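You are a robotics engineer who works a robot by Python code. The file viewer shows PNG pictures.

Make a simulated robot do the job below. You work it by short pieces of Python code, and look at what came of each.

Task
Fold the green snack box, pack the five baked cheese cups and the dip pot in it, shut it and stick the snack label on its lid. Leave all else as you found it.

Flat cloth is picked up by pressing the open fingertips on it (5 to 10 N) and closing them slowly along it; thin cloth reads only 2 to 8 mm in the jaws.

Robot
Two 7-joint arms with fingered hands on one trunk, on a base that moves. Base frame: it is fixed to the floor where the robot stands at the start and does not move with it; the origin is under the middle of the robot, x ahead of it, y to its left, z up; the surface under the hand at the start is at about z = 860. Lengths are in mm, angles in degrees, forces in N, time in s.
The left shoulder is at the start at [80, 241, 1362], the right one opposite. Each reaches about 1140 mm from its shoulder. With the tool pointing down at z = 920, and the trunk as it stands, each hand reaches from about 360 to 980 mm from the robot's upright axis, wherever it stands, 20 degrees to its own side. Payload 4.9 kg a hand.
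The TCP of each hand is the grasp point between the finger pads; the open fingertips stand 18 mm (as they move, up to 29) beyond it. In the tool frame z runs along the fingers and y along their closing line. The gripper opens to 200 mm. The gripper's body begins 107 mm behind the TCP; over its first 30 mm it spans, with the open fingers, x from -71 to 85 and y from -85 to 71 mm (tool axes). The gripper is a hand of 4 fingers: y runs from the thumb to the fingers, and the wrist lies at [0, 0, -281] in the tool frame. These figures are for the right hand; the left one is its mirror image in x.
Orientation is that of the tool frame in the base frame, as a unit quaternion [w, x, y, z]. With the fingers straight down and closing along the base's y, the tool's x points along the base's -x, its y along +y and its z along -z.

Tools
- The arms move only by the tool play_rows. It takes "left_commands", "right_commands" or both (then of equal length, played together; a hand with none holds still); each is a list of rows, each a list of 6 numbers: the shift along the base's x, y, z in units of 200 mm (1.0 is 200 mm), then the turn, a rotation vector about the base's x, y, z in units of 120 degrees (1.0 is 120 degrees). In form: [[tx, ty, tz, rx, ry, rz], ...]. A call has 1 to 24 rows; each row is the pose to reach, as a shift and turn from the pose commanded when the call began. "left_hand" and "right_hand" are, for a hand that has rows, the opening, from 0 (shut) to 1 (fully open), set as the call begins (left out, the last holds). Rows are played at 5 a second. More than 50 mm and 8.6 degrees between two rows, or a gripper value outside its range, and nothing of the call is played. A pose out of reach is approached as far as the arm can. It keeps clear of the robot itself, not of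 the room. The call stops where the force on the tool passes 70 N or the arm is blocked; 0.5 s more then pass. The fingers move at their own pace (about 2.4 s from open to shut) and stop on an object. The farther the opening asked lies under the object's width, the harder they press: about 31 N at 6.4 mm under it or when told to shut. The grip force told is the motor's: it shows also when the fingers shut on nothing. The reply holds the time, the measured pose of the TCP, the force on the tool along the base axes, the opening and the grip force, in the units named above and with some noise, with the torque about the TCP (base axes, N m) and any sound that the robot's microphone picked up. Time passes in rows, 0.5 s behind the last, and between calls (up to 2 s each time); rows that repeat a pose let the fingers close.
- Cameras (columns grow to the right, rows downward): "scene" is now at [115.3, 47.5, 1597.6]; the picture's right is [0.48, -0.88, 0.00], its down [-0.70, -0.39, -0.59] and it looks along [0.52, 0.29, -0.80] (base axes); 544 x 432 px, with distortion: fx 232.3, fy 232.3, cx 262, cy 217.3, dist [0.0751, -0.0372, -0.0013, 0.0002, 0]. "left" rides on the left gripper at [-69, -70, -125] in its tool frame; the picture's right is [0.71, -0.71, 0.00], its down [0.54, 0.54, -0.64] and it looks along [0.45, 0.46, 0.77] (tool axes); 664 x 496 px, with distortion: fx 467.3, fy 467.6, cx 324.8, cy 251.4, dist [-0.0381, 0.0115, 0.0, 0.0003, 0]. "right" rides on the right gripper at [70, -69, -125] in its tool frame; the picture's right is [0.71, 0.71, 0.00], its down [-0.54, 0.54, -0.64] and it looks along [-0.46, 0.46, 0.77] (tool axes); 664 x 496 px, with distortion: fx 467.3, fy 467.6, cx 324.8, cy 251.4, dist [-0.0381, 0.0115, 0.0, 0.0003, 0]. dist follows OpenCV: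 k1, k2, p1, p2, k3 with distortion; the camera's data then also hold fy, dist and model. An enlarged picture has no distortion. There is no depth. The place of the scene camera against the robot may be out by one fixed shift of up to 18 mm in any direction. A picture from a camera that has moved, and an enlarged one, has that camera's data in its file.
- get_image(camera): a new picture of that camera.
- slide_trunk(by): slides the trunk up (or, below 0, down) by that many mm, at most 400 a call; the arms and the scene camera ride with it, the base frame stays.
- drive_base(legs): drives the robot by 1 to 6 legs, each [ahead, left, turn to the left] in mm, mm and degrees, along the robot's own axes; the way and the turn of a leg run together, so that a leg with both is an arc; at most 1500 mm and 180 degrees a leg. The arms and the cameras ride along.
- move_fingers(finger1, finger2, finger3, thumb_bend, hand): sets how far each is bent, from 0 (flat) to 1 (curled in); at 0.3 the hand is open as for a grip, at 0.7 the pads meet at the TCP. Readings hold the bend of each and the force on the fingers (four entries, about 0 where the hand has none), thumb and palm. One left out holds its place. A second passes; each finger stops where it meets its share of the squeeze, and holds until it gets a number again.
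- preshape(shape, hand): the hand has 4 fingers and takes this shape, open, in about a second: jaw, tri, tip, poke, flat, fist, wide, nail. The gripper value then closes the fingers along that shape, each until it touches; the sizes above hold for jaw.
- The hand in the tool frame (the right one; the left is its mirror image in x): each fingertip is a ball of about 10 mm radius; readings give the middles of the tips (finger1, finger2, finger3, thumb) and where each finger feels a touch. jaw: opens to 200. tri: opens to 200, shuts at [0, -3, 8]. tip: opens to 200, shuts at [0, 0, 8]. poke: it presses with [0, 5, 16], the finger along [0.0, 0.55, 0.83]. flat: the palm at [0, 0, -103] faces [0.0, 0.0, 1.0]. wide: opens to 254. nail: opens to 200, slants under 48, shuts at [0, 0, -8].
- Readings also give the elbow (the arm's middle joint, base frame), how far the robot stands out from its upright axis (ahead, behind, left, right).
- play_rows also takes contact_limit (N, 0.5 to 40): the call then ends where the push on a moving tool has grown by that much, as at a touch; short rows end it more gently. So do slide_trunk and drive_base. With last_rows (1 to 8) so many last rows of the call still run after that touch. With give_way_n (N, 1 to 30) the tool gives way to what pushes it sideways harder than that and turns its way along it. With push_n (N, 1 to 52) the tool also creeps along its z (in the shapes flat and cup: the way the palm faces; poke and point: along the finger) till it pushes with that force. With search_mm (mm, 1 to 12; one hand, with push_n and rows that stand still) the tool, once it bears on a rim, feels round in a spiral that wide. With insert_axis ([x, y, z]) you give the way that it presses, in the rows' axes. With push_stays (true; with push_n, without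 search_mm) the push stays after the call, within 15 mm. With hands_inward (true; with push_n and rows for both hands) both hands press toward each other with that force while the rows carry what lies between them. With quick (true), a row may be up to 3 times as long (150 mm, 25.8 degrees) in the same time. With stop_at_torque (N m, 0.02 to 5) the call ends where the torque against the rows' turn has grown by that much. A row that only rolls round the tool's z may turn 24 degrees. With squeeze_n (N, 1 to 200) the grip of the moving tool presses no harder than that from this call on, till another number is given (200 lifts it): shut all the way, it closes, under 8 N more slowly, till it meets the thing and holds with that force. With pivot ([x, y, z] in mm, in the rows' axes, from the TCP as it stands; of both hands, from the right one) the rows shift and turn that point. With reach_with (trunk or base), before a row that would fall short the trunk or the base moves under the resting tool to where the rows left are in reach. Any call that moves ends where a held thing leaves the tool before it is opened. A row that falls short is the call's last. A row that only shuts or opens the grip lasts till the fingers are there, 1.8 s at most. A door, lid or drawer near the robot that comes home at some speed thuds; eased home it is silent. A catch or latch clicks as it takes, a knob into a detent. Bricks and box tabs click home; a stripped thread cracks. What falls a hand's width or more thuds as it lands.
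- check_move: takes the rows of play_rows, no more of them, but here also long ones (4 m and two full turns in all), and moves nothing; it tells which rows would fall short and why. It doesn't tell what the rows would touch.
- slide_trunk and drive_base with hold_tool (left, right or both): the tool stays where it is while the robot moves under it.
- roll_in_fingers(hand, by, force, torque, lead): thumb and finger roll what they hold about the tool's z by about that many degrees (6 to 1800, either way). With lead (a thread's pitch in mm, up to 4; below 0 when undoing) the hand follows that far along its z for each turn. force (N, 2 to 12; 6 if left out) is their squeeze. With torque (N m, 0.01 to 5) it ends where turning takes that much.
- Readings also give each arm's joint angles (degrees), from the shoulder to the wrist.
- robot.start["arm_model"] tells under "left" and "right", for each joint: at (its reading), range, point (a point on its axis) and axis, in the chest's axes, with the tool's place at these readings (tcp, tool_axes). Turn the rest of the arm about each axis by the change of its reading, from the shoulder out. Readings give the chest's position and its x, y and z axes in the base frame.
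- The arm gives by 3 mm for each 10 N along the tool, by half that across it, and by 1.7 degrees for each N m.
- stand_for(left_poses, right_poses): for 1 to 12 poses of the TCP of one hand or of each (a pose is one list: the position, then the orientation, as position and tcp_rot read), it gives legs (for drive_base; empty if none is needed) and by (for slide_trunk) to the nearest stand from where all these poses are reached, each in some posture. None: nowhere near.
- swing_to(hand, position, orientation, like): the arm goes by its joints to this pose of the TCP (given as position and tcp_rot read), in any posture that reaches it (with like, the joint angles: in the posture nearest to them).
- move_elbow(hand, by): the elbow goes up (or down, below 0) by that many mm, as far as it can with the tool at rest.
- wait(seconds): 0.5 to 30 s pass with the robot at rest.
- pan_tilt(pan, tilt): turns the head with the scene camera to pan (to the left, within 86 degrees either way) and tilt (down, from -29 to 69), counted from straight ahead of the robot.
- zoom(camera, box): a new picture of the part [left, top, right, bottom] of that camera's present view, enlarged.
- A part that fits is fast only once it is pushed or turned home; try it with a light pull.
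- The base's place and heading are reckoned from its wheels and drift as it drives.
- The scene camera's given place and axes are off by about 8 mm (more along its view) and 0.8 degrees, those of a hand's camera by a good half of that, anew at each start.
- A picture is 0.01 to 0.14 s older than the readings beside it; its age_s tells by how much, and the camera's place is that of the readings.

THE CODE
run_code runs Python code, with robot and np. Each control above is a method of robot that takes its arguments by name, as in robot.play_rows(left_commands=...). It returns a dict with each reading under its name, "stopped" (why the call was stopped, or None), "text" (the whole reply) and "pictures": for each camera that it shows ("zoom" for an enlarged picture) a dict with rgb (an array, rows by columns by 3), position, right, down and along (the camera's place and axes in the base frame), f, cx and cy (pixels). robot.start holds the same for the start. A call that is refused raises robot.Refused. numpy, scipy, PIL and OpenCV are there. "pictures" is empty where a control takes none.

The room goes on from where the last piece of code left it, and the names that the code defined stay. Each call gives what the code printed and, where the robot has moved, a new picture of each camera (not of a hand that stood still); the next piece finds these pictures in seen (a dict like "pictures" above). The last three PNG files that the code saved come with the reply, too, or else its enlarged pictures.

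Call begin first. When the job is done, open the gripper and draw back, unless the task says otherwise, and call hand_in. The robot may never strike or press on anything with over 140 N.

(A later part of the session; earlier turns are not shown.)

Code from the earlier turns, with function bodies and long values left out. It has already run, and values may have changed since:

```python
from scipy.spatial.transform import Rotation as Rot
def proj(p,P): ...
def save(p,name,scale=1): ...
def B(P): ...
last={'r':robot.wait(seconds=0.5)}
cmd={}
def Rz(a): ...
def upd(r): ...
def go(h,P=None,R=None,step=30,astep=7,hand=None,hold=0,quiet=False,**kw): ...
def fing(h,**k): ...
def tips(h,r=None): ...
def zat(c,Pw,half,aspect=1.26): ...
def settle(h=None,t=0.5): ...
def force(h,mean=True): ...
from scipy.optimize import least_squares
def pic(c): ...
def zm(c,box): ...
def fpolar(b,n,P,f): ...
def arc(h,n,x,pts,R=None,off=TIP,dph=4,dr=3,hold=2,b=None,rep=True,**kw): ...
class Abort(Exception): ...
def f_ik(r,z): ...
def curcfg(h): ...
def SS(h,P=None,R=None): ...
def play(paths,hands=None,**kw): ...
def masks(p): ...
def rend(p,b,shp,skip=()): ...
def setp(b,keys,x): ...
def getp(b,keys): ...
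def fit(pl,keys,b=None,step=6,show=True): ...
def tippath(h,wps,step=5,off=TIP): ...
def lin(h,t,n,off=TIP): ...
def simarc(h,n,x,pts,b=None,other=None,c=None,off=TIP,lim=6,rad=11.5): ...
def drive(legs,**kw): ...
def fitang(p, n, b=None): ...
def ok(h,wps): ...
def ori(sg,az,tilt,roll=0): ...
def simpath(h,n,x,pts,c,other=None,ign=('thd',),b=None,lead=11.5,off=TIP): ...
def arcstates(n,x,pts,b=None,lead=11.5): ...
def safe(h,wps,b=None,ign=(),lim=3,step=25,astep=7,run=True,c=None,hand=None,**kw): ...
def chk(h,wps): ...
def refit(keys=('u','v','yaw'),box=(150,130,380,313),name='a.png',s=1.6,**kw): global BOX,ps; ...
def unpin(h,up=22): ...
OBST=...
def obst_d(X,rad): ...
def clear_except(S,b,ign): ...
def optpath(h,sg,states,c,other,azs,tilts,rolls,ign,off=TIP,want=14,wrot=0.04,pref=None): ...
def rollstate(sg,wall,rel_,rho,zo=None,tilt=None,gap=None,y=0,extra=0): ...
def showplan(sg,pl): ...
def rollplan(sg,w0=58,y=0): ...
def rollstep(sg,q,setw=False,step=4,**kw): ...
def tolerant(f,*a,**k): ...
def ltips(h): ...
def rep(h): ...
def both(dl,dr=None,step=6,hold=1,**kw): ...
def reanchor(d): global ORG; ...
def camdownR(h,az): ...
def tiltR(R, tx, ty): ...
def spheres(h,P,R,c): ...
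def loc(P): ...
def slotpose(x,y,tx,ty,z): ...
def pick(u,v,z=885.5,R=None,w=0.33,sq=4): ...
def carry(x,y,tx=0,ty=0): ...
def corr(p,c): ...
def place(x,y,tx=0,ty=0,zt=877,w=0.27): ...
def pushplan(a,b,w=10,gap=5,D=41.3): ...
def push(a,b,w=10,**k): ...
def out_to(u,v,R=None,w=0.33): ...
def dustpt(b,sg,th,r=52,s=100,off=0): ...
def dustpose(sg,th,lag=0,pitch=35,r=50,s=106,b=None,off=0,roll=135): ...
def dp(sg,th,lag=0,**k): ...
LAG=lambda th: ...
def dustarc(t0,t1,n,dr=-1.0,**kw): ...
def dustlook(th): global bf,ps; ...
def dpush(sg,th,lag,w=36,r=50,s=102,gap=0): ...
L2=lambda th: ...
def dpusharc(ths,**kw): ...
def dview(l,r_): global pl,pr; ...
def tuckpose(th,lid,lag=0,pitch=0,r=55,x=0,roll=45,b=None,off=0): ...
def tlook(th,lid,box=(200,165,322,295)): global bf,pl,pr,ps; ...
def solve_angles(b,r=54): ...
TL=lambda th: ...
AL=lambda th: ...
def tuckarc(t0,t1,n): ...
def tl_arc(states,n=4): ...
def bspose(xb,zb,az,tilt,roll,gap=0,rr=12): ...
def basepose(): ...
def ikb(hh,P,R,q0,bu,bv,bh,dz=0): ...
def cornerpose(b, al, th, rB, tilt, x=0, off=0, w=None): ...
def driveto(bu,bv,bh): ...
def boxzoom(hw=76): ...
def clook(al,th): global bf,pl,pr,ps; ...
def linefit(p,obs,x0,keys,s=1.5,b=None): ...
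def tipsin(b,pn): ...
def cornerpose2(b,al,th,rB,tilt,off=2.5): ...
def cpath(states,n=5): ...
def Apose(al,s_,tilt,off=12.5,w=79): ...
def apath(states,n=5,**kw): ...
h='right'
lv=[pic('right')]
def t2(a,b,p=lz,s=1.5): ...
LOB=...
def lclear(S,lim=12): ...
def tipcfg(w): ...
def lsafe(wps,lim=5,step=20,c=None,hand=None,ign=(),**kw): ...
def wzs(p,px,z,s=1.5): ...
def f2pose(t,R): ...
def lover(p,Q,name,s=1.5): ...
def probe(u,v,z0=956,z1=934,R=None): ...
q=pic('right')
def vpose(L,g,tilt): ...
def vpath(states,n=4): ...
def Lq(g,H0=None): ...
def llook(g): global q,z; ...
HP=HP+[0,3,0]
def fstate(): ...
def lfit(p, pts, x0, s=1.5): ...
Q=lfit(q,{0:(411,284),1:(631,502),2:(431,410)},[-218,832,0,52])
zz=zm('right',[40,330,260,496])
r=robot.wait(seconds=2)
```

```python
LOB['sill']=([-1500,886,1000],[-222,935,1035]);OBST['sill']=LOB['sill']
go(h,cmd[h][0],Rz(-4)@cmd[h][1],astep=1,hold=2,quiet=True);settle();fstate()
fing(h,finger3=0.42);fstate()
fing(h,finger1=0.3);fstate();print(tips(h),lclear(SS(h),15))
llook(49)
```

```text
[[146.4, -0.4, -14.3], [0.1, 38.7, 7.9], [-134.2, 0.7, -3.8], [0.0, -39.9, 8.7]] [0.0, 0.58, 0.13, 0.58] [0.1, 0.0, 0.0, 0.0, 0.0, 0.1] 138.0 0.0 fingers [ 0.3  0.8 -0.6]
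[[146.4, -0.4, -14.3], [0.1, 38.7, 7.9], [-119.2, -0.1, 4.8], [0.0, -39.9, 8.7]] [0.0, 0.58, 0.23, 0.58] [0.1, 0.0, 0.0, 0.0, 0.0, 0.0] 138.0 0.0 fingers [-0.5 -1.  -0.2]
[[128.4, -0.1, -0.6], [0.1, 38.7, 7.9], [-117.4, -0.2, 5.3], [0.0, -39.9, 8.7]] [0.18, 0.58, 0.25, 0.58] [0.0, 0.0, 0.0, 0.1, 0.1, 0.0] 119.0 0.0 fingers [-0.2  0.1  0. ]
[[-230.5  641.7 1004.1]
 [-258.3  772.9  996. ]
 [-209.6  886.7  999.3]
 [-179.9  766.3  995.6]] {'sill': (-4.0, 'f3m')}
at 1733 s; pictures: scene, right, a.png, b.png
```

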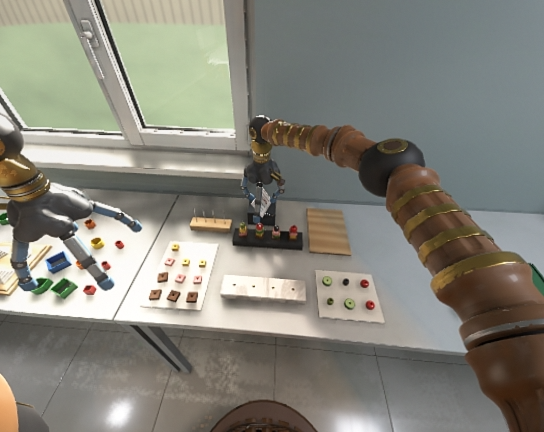

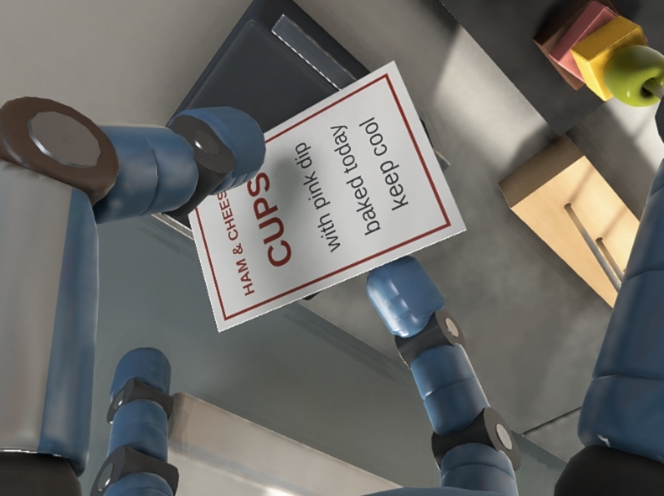

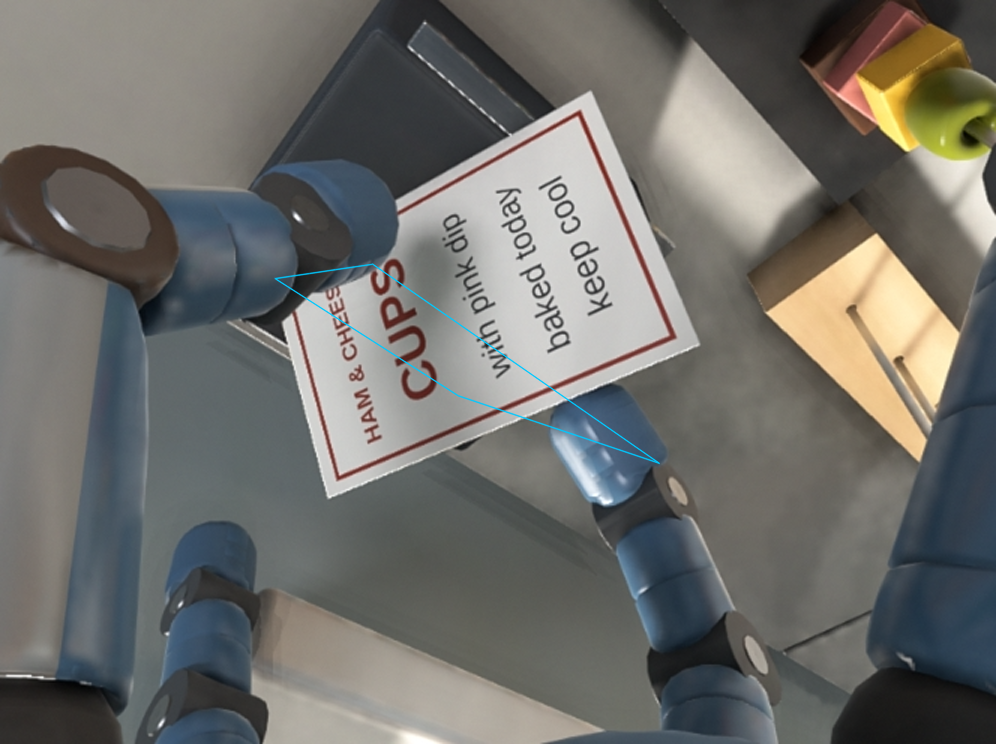

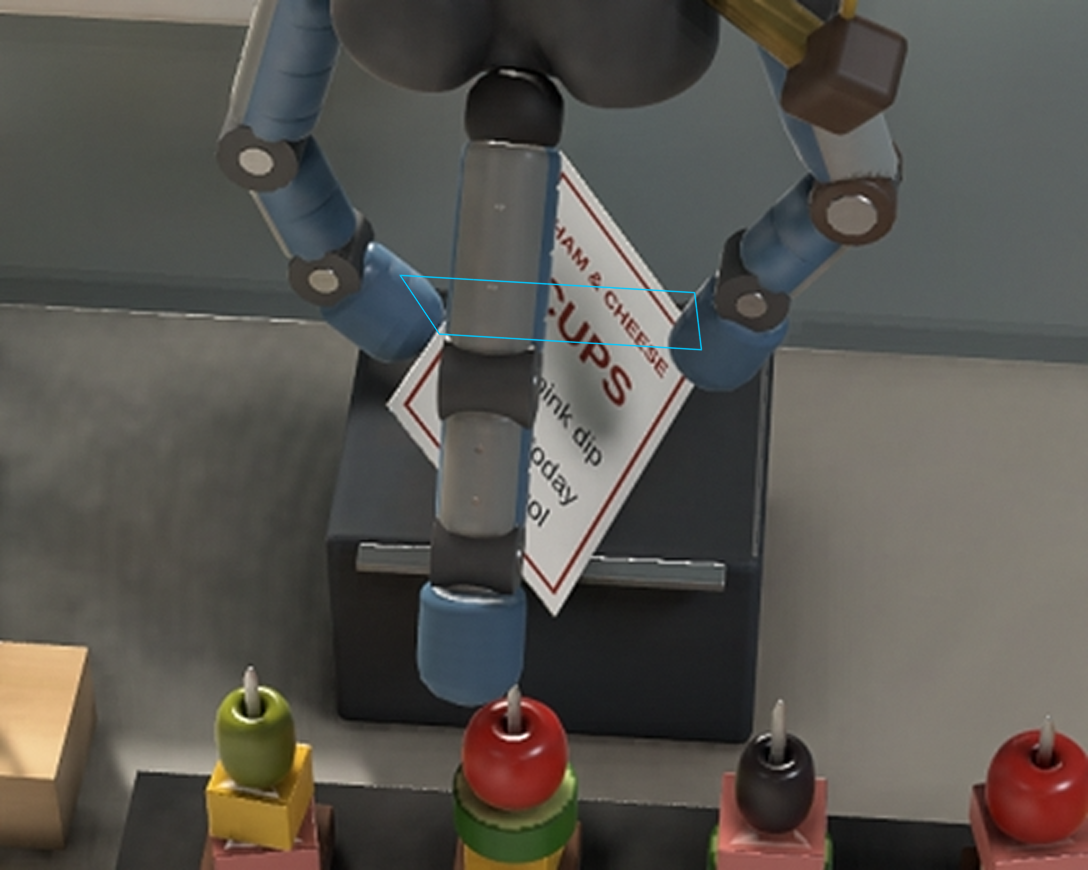

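```python
r=robot.wait(seconds=1);upd(r);print([l for l in r['text'].split('\n') if 'touch' in l or 'sound' in l]);fstate()
q=pic('right');z=zat('scene',[-217,760,970],28);save(q,'a.png',1.5);save(z,'b.png',2)
LM=np.array([[38,-57,0],[-38,-57,0],[-38,57,0],[38,57,0.]])
def lpose(obs,x0):
    def Q(x): return x[:3]+LM@Rot.from_rotvec(x[3:]).as_matrix().T
    f=lambda x:np.concatenate([(proj(p,B(Q(x)[k]))[0]+.5)*s-.5-np.array(v) for p,s,pts in obs for k,v in pts.items()])
    s_=least_squares(f,x0);R=Rot.from_rotvec(s_.x[3:]).as_matrix();print('centre',s_.x[:3],'normal',R[:,2].round(2).tolist(),'long',R[:,1].round(2).tolist(),'res',s_.fun.round(0));return Q(s_.x),s_.x
Q,xl=lpose([(q,1.5,{0:(591,92),1:(700,346),2:(328,497)}),(z,2,{0:(555,616),1:(386,404),2:(561,150)})],[-220,770,970,0.5,0,-0.5]);print(Q,tips(h))
```

```text
[]
[[113.4, 0.0, 8.0], [0.1, 38.7, 7.9], [-117.4, -0.2, 5.3], [0.0, -39.9, 8.7]] [0.28, 0.58, 0.25, 0.58] [0.1, 0.0, 0.0, 0.0, 0.0, 0.1] 104.8 0.1 fingers [0.1 0.  0.2]
centre [-217.7  784.6  966.9] normal [0.76, -0.23, 0.61] long [0.31, 0.95, -0.03] res [-2. -7. -1.  3. -6.  7. -4.  5. -0. -1. -4.  4.]
[[-213.8  722.5  938.3]
 [-257.4  738.6  998.4]
 [-221.6  846.8  995.5]
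 [-178.   830.7  935.4]] [[-229.3  656.7  995.6]
 [-258.3  772.9  996. ]
 [-209.6  886.7  999.3]
 [-179.9  766.3  995.6]]
at 1734 s; pictures: scene, right, a.png, b.png
```

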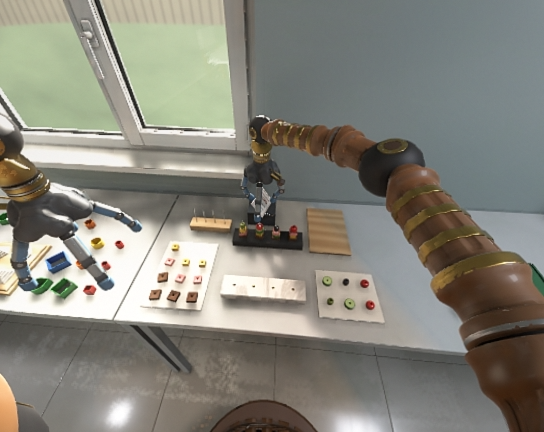

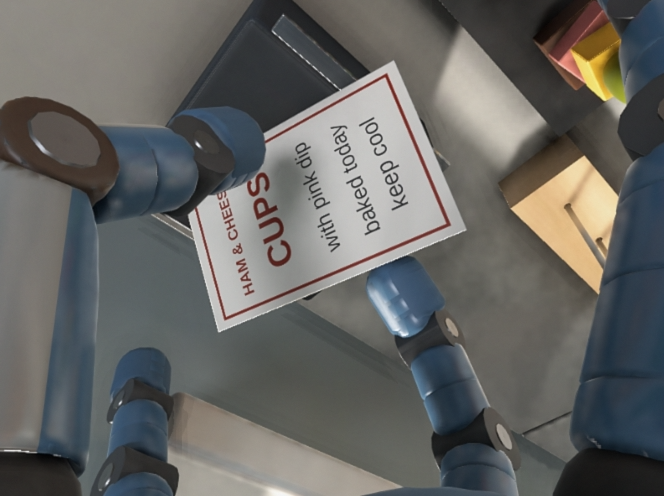

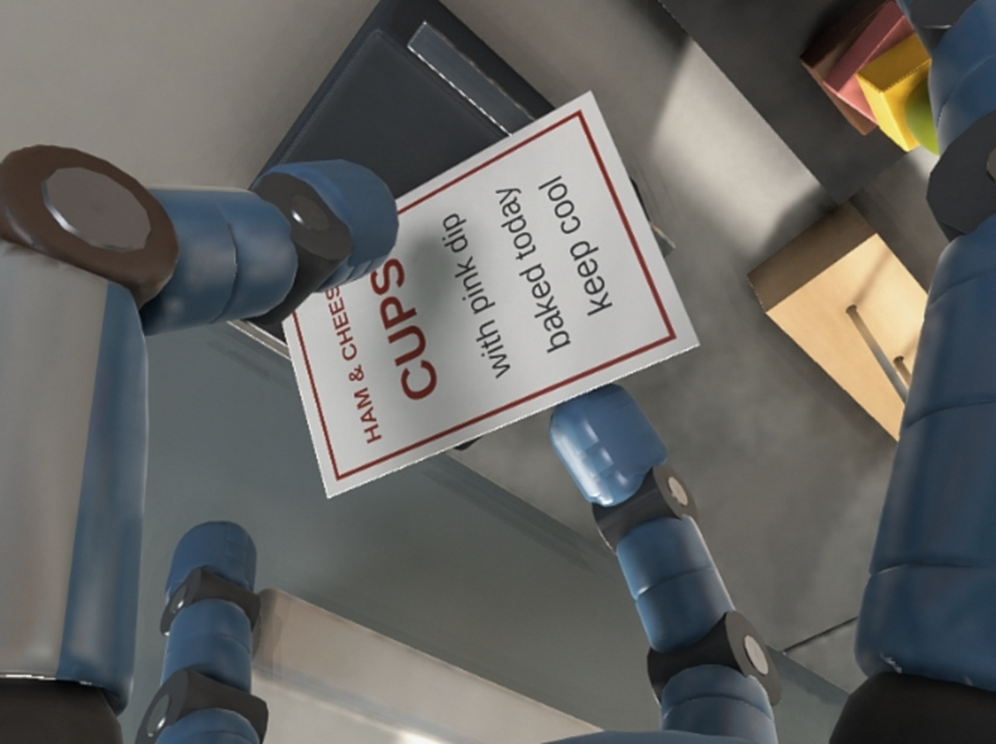

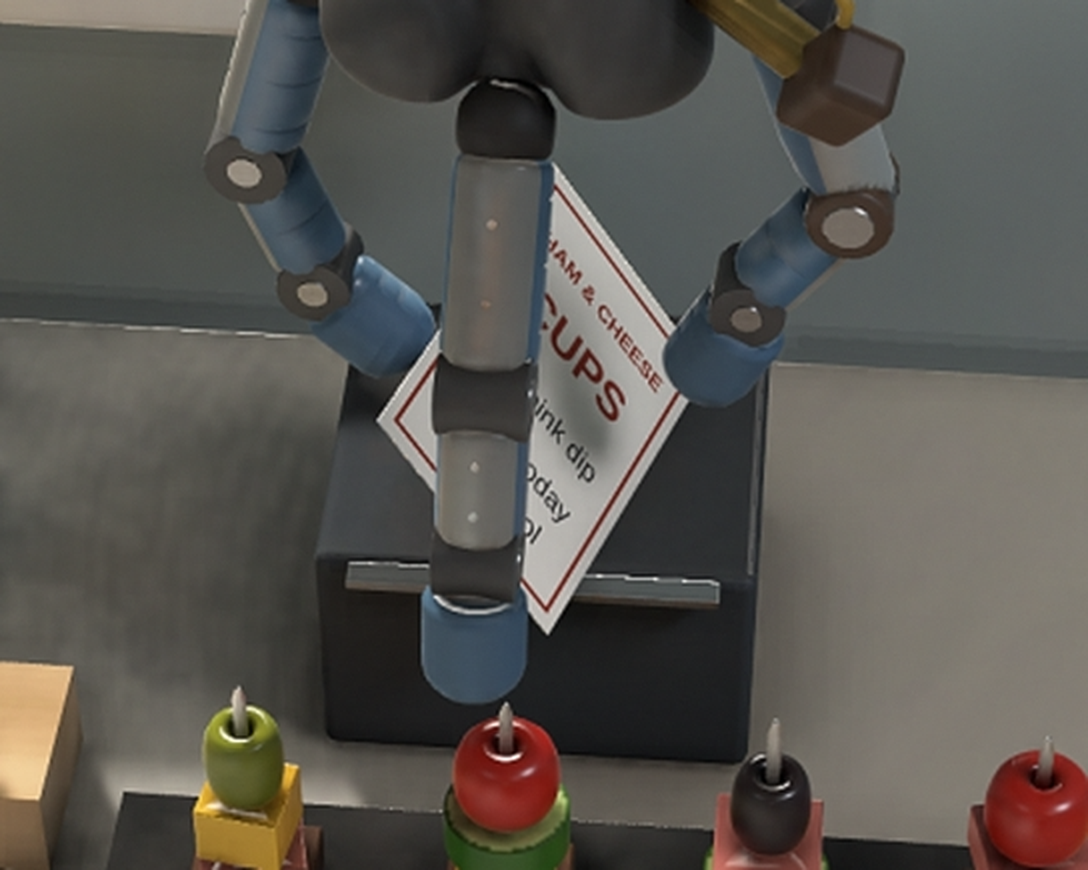

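```python
m=np.array([0.95,-0.312,0]);t2_=tips(h)[1];R0_=cmd[h][1];off2=R0_.T@(t2_-cmd[h][0])
yaw_now=np.degrees(np.arctan2(-R0_[1,1],-R0_[0,1]));print(yaw_now)
w=[]
for f in np.linspace(0,1,13)[1:]:
    g=np.radians(52+f*21);d=m*76*(np.cos(np.radians(52))-np.cos(g))+np.array([0,0,76*(np.sin(g)-np.sin(np.radians(52)))-4*f])
    R=Rz(f*(-18-yaw_now))@R0_;w.append((t2_+d-R@off2,R))
print(lclear(spheres(h,*w[-1],curcfg(h)),20));ok(h,[w[-1]])
tolerant(play,{h:w+[w[-1]]});settle();fstate()
def lshot(c=None):
    global q,z
    q=pic('right');z=zat('scene',tips(h)[[1,3]].mean(0)+[0,0,-20] if c is None else c,28);save(q,'a.png',1.5);save(z,'b.png',2)
lshot()
```

```text
-4.700000000000017
{}
[[109.3, 0.9, 8.2], [0.1, 38.7, 7.9], [-117.4, -0.2, 5.3], [0.0, -39.9, 8.7]] [0.3, 0.58, 0.25, 0.58] [0.1, 0.1, 0.1, 0.0, 0.0, 0.0] 101.3 0.1 fingers [ 0.1  0.4 -0.2]
at 1737 s; pictures: scene, right, a.png, b.png
```

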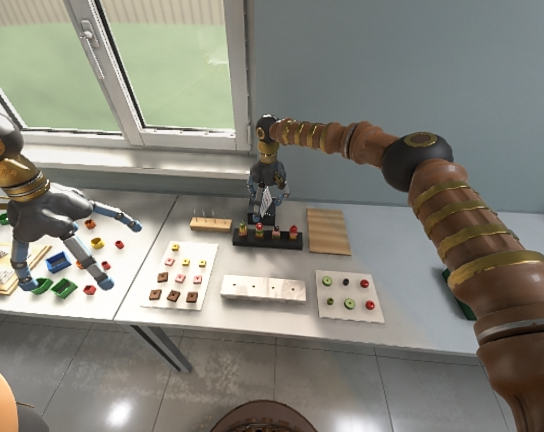

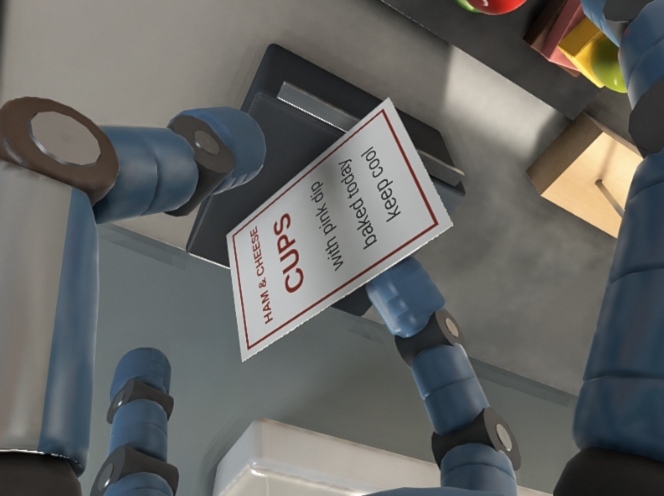

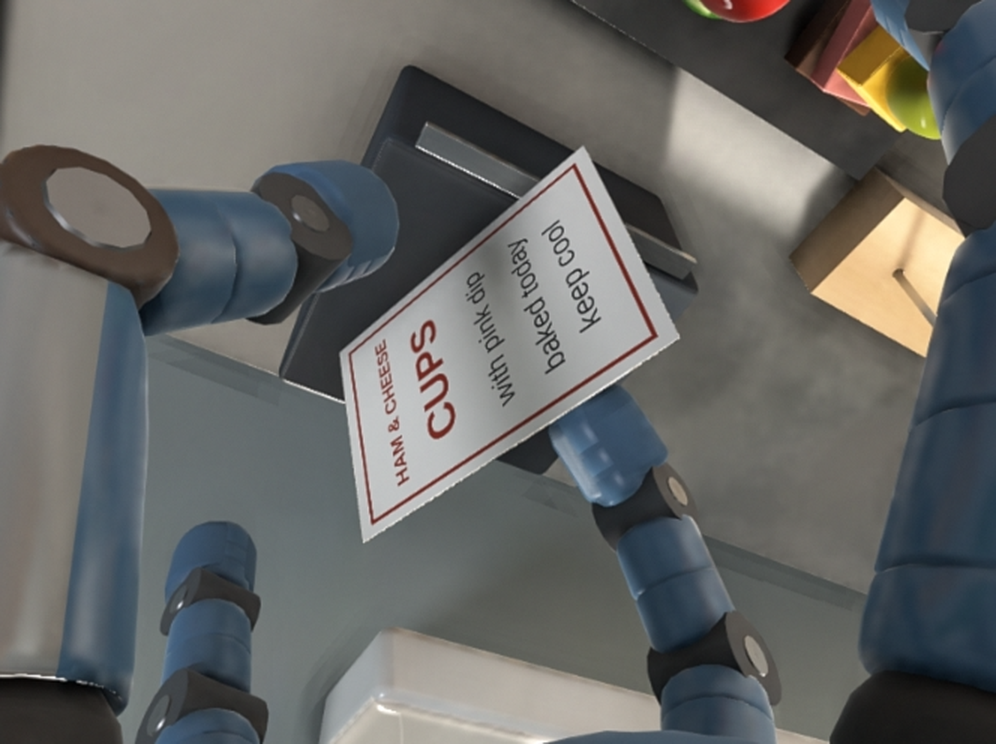

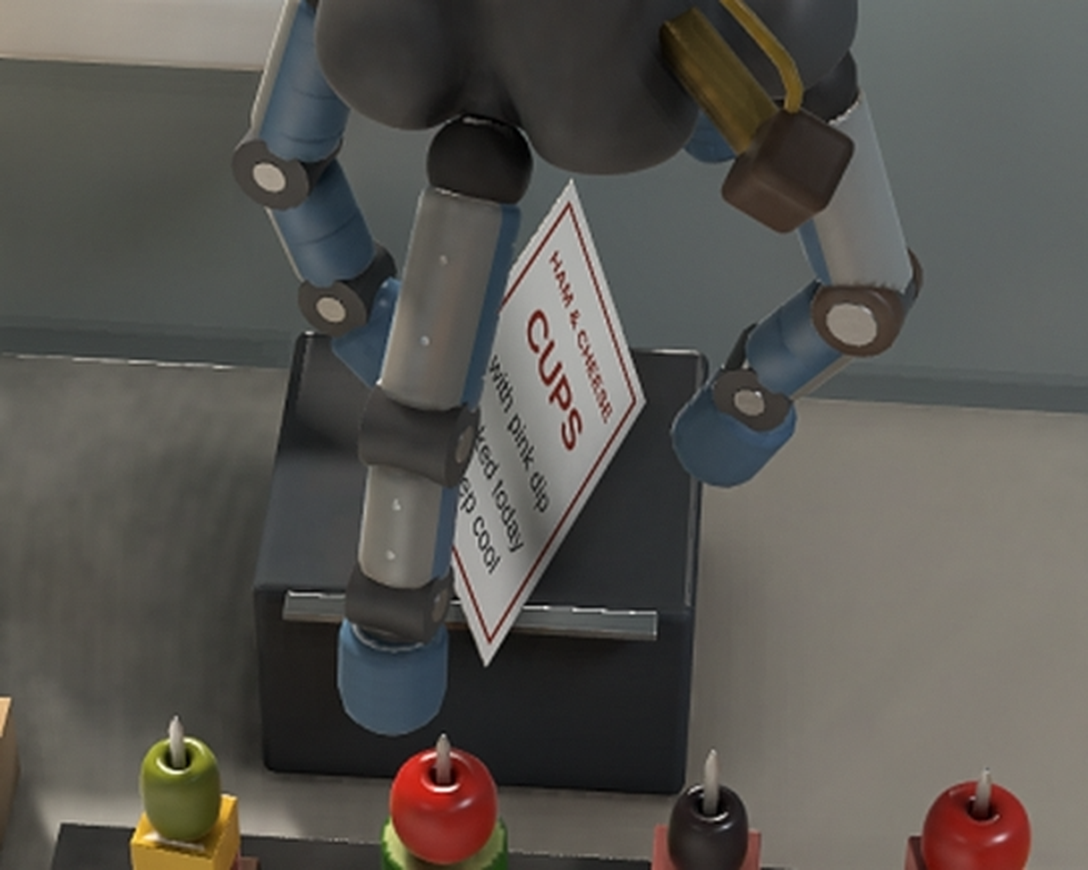

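```python
Q,xl=lpose([(q,1.5,{0:(584,146),1:(680,337),2:(365,543),3:(339,353)}),(z,2,{0:(487,666),2:(572,178),3:(646,402)})],xl);print(Q,tips(h))
def inlab(P,x=None):
    x=xl if x is None else x;return (np.array(P)-x[:3])@Rot.from_rotvec(x[3:]).as_matrix()
print(inlab(tips(h)))
w=[(cmd[h][0]+m*6*f+np.array([0,0,-14*f]),cmd[h][1]) for f in np.linspace(0,1,9)[1:]]
print(lclear(spheres(h,*w[-1],curcfg(h)),20))
tolerant(play,{h:w+[w[-1]]});settle();fstate();lshot()
```

```text
centre [-207.6  783.7  967.6] normal [0.89, -0.32, 0.33] long [0.34, 0.94, 0.0] res [-1. -1. -0. -1.  2. -4.  2. -3. -2. -5.  0. -1.  2. -3.]
[[-215.1  725.9  931.6]
 [-238.4  734.2 1003.5]
 [-200.   841.5 1003.6]
 [-176.7  833.2  931.8]] [[-234.6  649.9 1004.2]
 [-237.1  765.4 1004.1]
 [-164.   865.3 1006.2]
 [-162.2  741.4 1003.3]]
[[ -28.4 -135.1   30.5]
 [ -41.6  -27.1   -8.5]
 [ -32.    91.6   25.4]
 [ -15.1  -24.6   65.4]]
{'can2': (11.5, 'f1d')}
[[109.3, 0.9, 8.2], [0.1, 38.7, 7.9], [-117.4, -0.2, 5.3], [0.0, -39.9, 8.7]] [0.3, 0.58, 0.25, 0.58] [0.0, 0.1, 0.0, 0.1, 0.0, 0.0] 101.3 0.0 fingers [ 0.6  0.5 -0.5]
at 1739 s; pictures: scene, right, a.png, b.png
```

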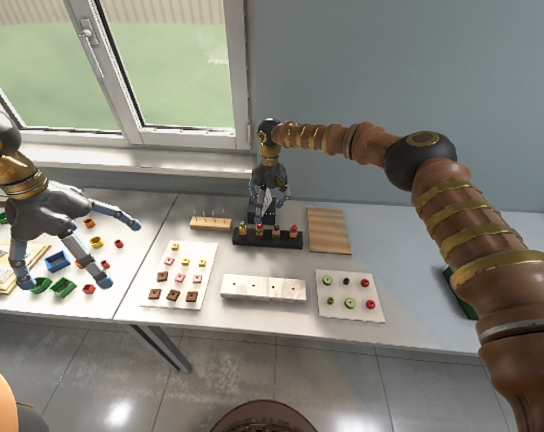

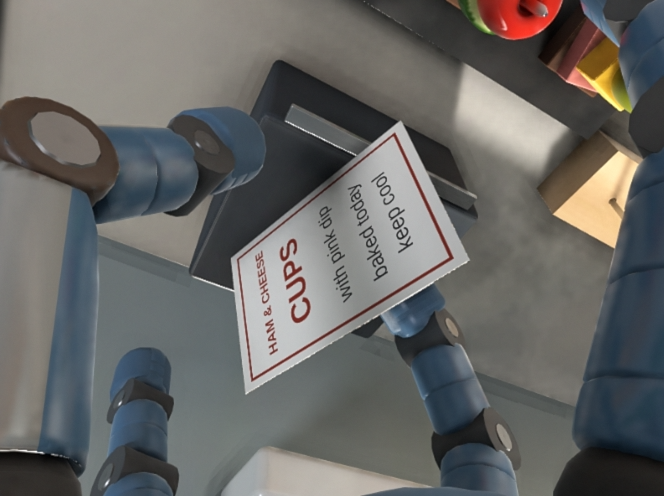

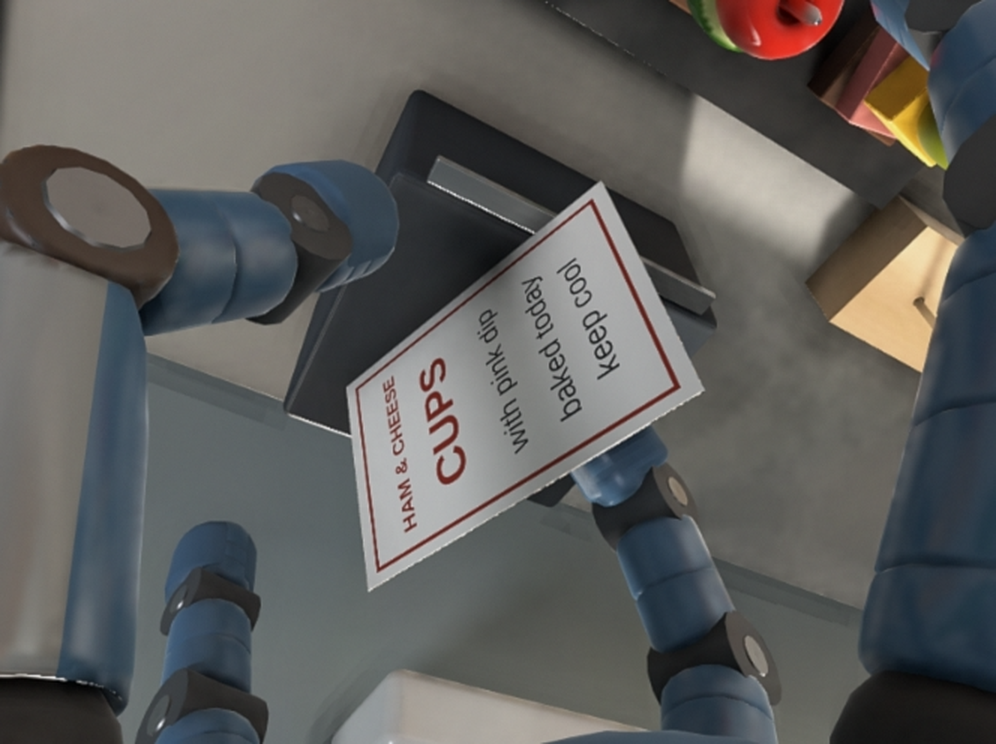

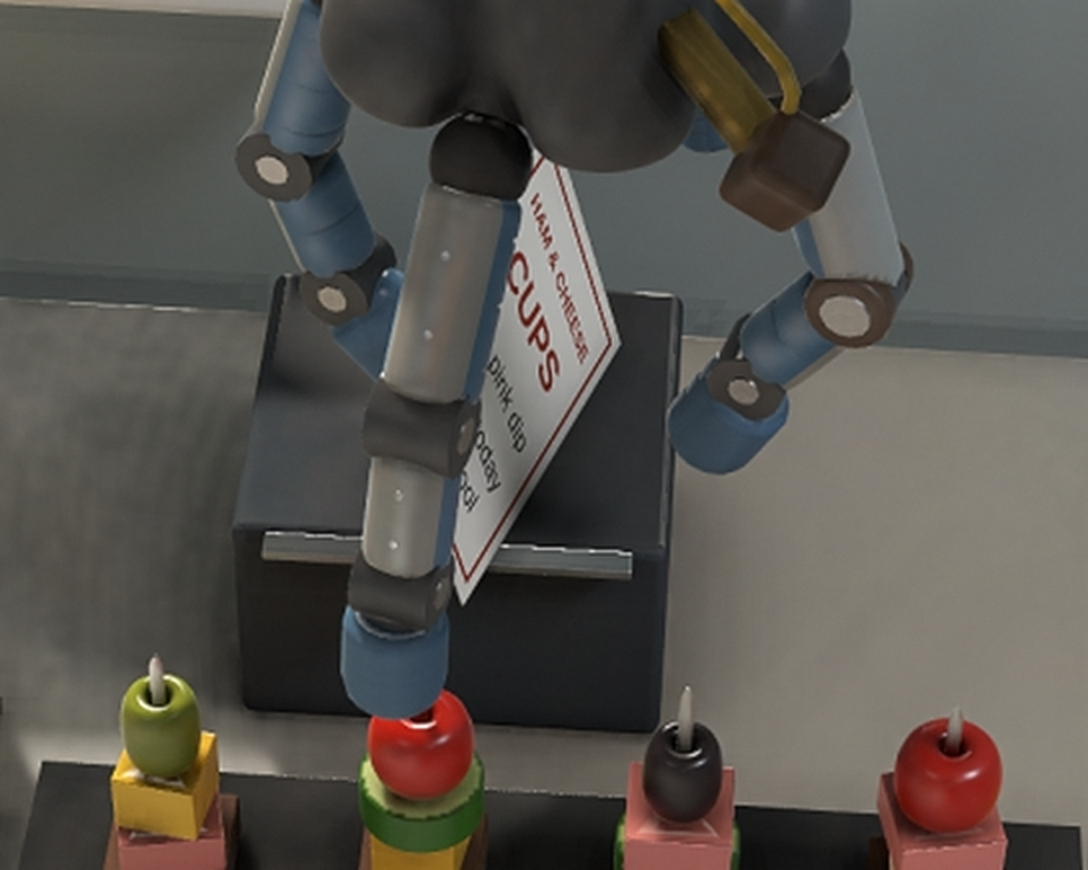

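```python
el=np.array([0.33,0.944,0])
go(h,cmd[h][0]+el*19+[0,0,3],step=2.5,hold=1,quiet=True)
fing(h,finger2=0.62,thumb_bend=0.62);settle(t=1);fstate()
go(h,cmd[h][0]-m*10,step=2,hold=1,quiet=True);settle();lshot();print(tips(h))
```

```text
[[109.3, 0.9, 8.2], [0.4, 30.7, 8.6], [-117.4, -0.2, 5.3], [0.5, -30.6, 8.3]] [0.3, 0.62, 0.25, 0.62] [0.0, 0.1, 0.0, 0.1, 0.1, 0.0] 98.8 0.2 fingers [ 0.3 -0.1  0.3]
[[-231.5  669.5  993.3]
 [-226.4  782.3  992.7]
 [-160.8  884.9  995.8]
 [-168.1  763.3  993. ]]
at 1746 s; pictures: scene, right, a.png, b.png
```

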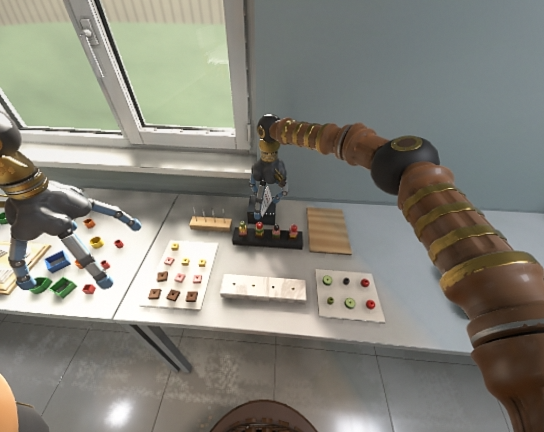

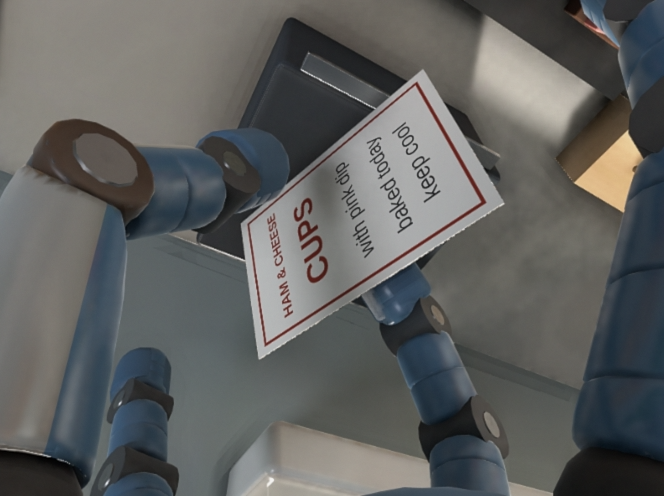

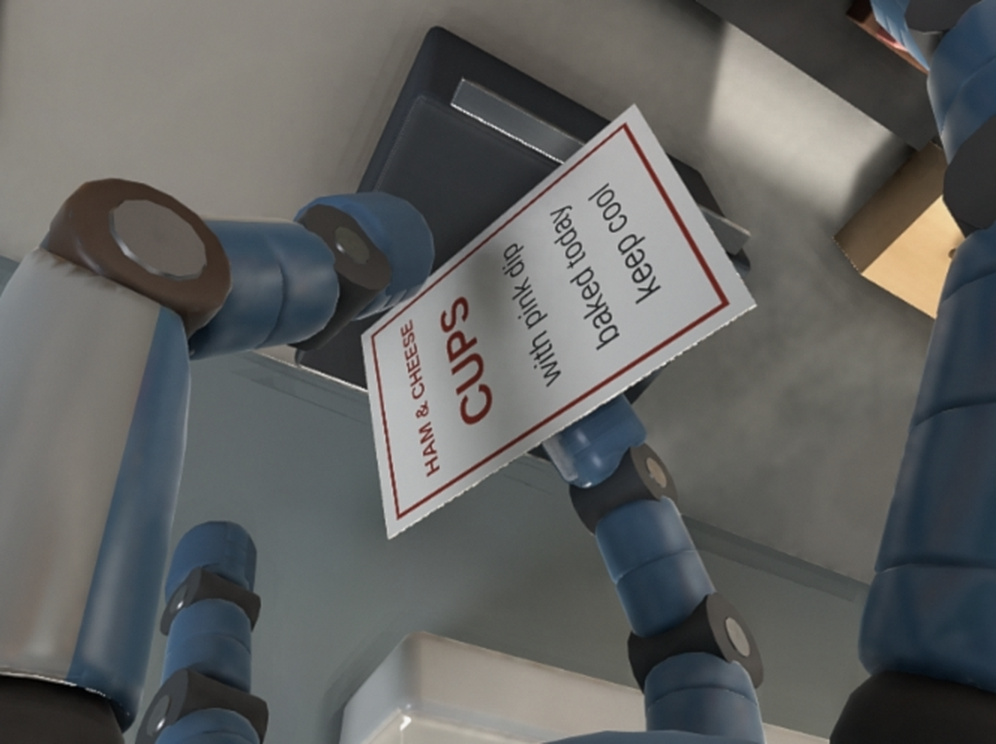

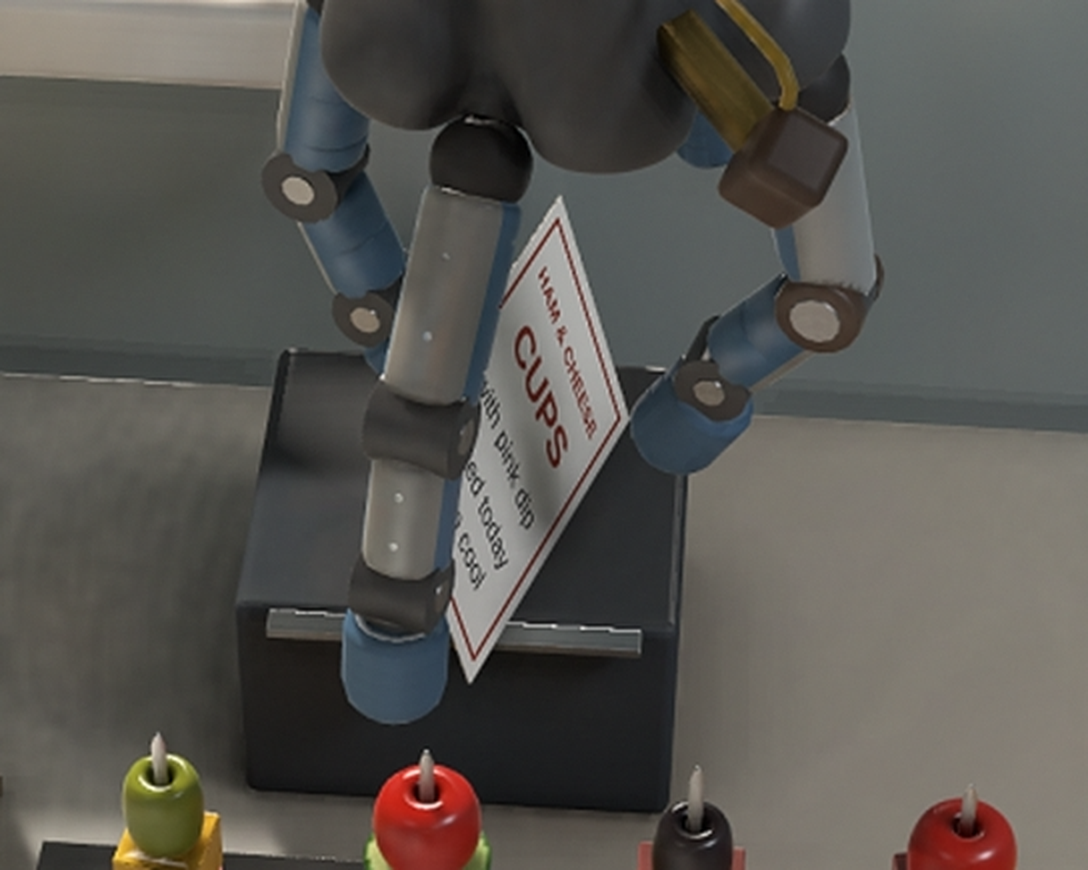

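```python
fing(h,finger2=0.665,thumb_bend=0.665);fstate()
fing(h,finger2=0.76,thumb_bend=0.76);settle(t=1.5);fstate();print([l for l in last['r']['text'].split('\n') if 'touch' in l]);lshot()
```

```text
[[109.3, 0.9, 8.2], [0.0, 21.9, 9.0], [-117.4, -0.2, 5.3], [0.4, -19.6, 7.6]] [0.3, 0.65, 0.25, 0.66] [0.0, 0.0, 0.0, 0.0, 0.0, 0.0] 96.3 0.1 fingers [-0.8  0.6  0.7]
[[109.3, 0.9, 8.2], [0.1, 10.9, 4.9], [-117.4, -0.2, 5.3], [-0.3, -5.2, 4.8]] [0.3, 0.71, 0.25, 0.71] [0.0, 5.2, 0.0, 0.0, 5.3, 0.1] 94.7 5.0 fingers [-0.3 -0.6  0.5]
['right_touch: [-, [0.2, 3.2, 4.8], -, [-0.6, 3.0, 4.8]]']
at 1750 s; pictures: scene, right, a.png, b.png
```

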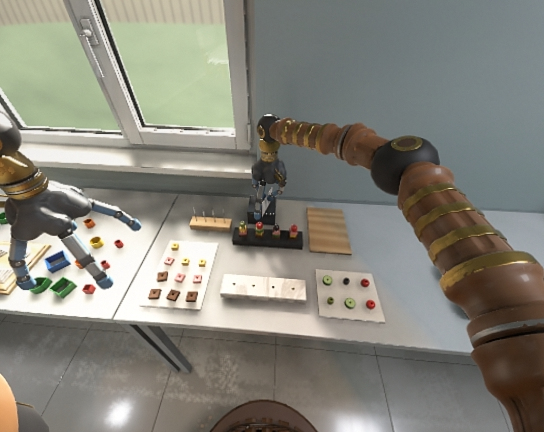

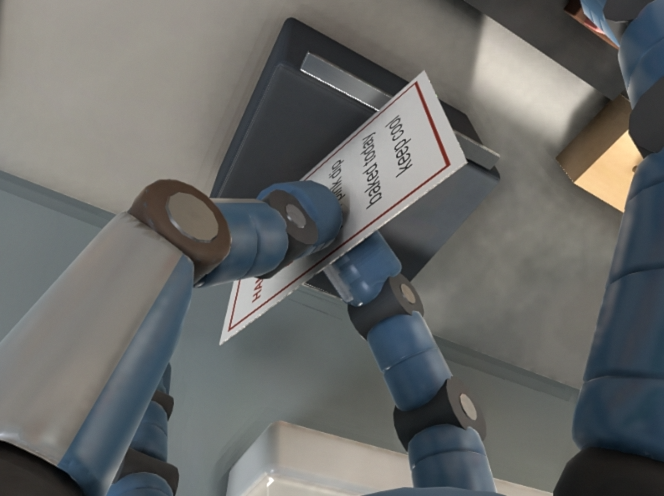

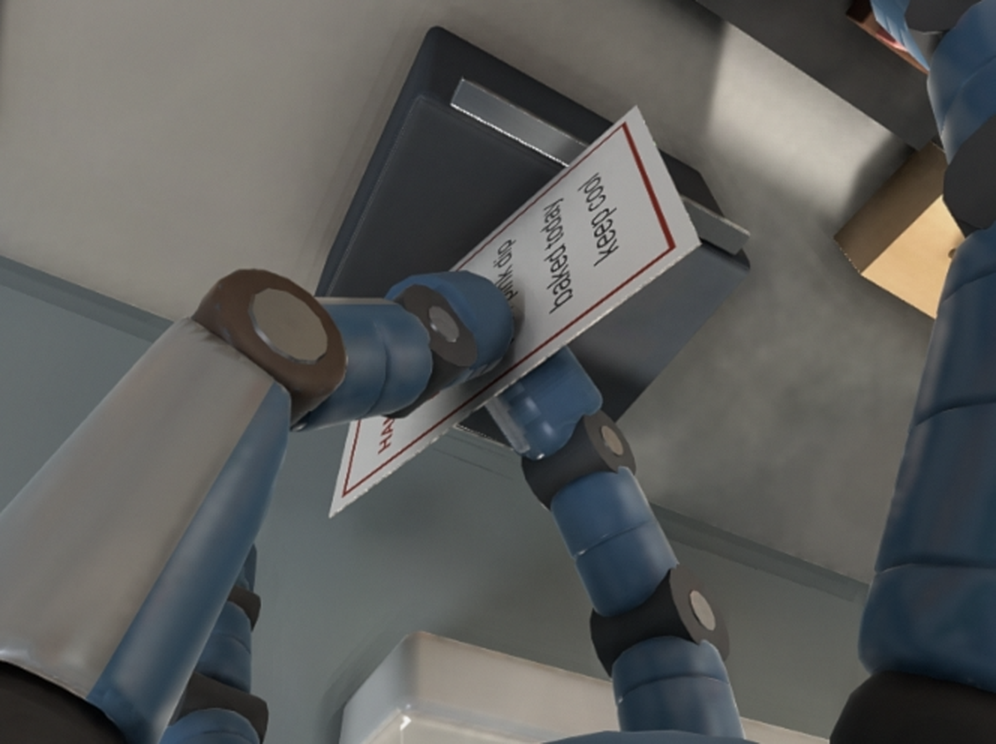

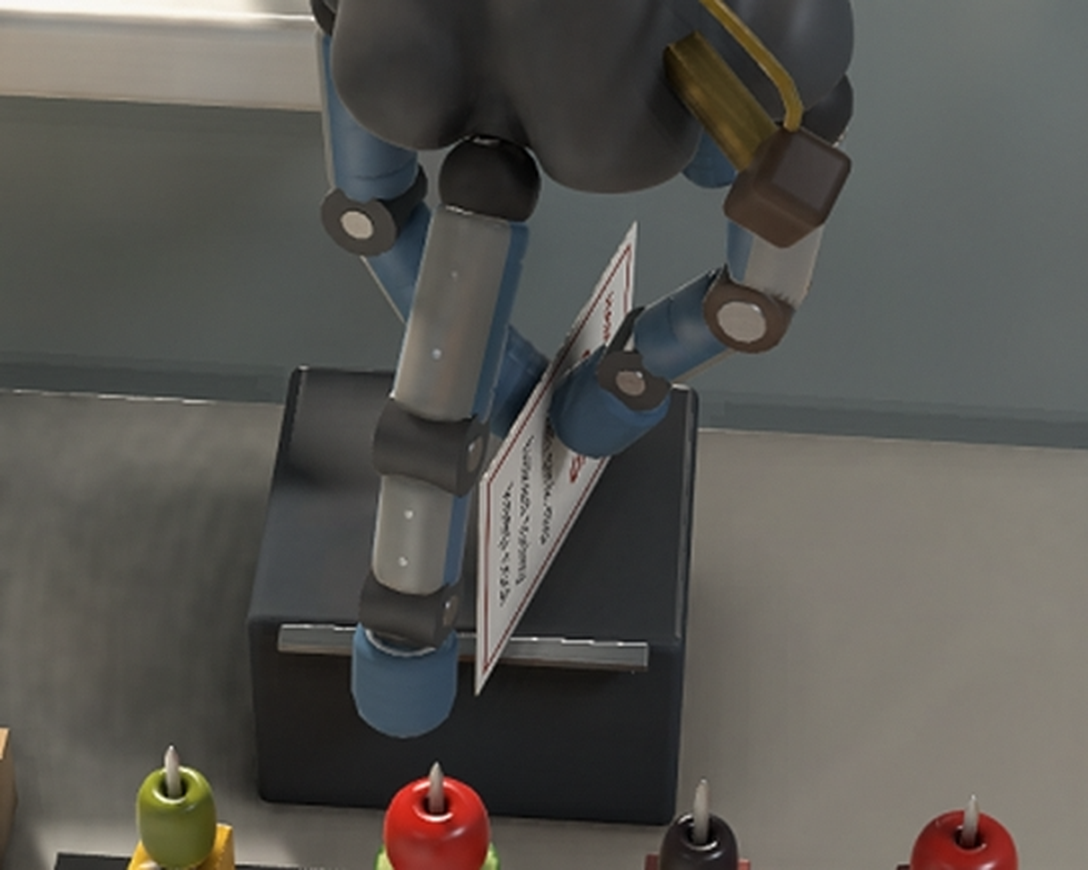

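```python
go(h,cmd[h][0]+[0,-3,25],step=4,quiet=True);go(h,cmd[h][0]+[5,-20,60],step=12,quiet=True);fstate()
go(h,[-60,560,1120],step=20,quiet=True);settle();fstate()
q=pic('right');z=zat('scene',tips(h)[[1,3]].mean(0)+[0,0,-20],40);save(q,'a.png',1.5);save(z,'b.png',2)
```

```text
[[109.3, 0.9, 8.2], [0.1, 10.9, 4.9], [-117.4, -0.2, 5.3], [-0.3, -5.2, 4.8]] [0.3, 0.71, 0.25, 0.71] [0.0, 5.2, 0.1, 0.1, 5.4, 0.0] 94.7 4.6 fingers [-0.1  0.1  0.1]
[[109.3, 0.9, 8.2], [-0.8, 12.5, 5.6], [-117.4, -0.2, 5.3], [0.5, -3.8, 3.1]] [0.3, 0.7, 0.25, 0.72] [0.0, 5.2, 0.0, 0.0, 5.1, 0.1] 94.7 5.4 fingers [-0.6  0.1 -0.2]
at 1757 s; pictures: scene, right, a.png, b.png
```

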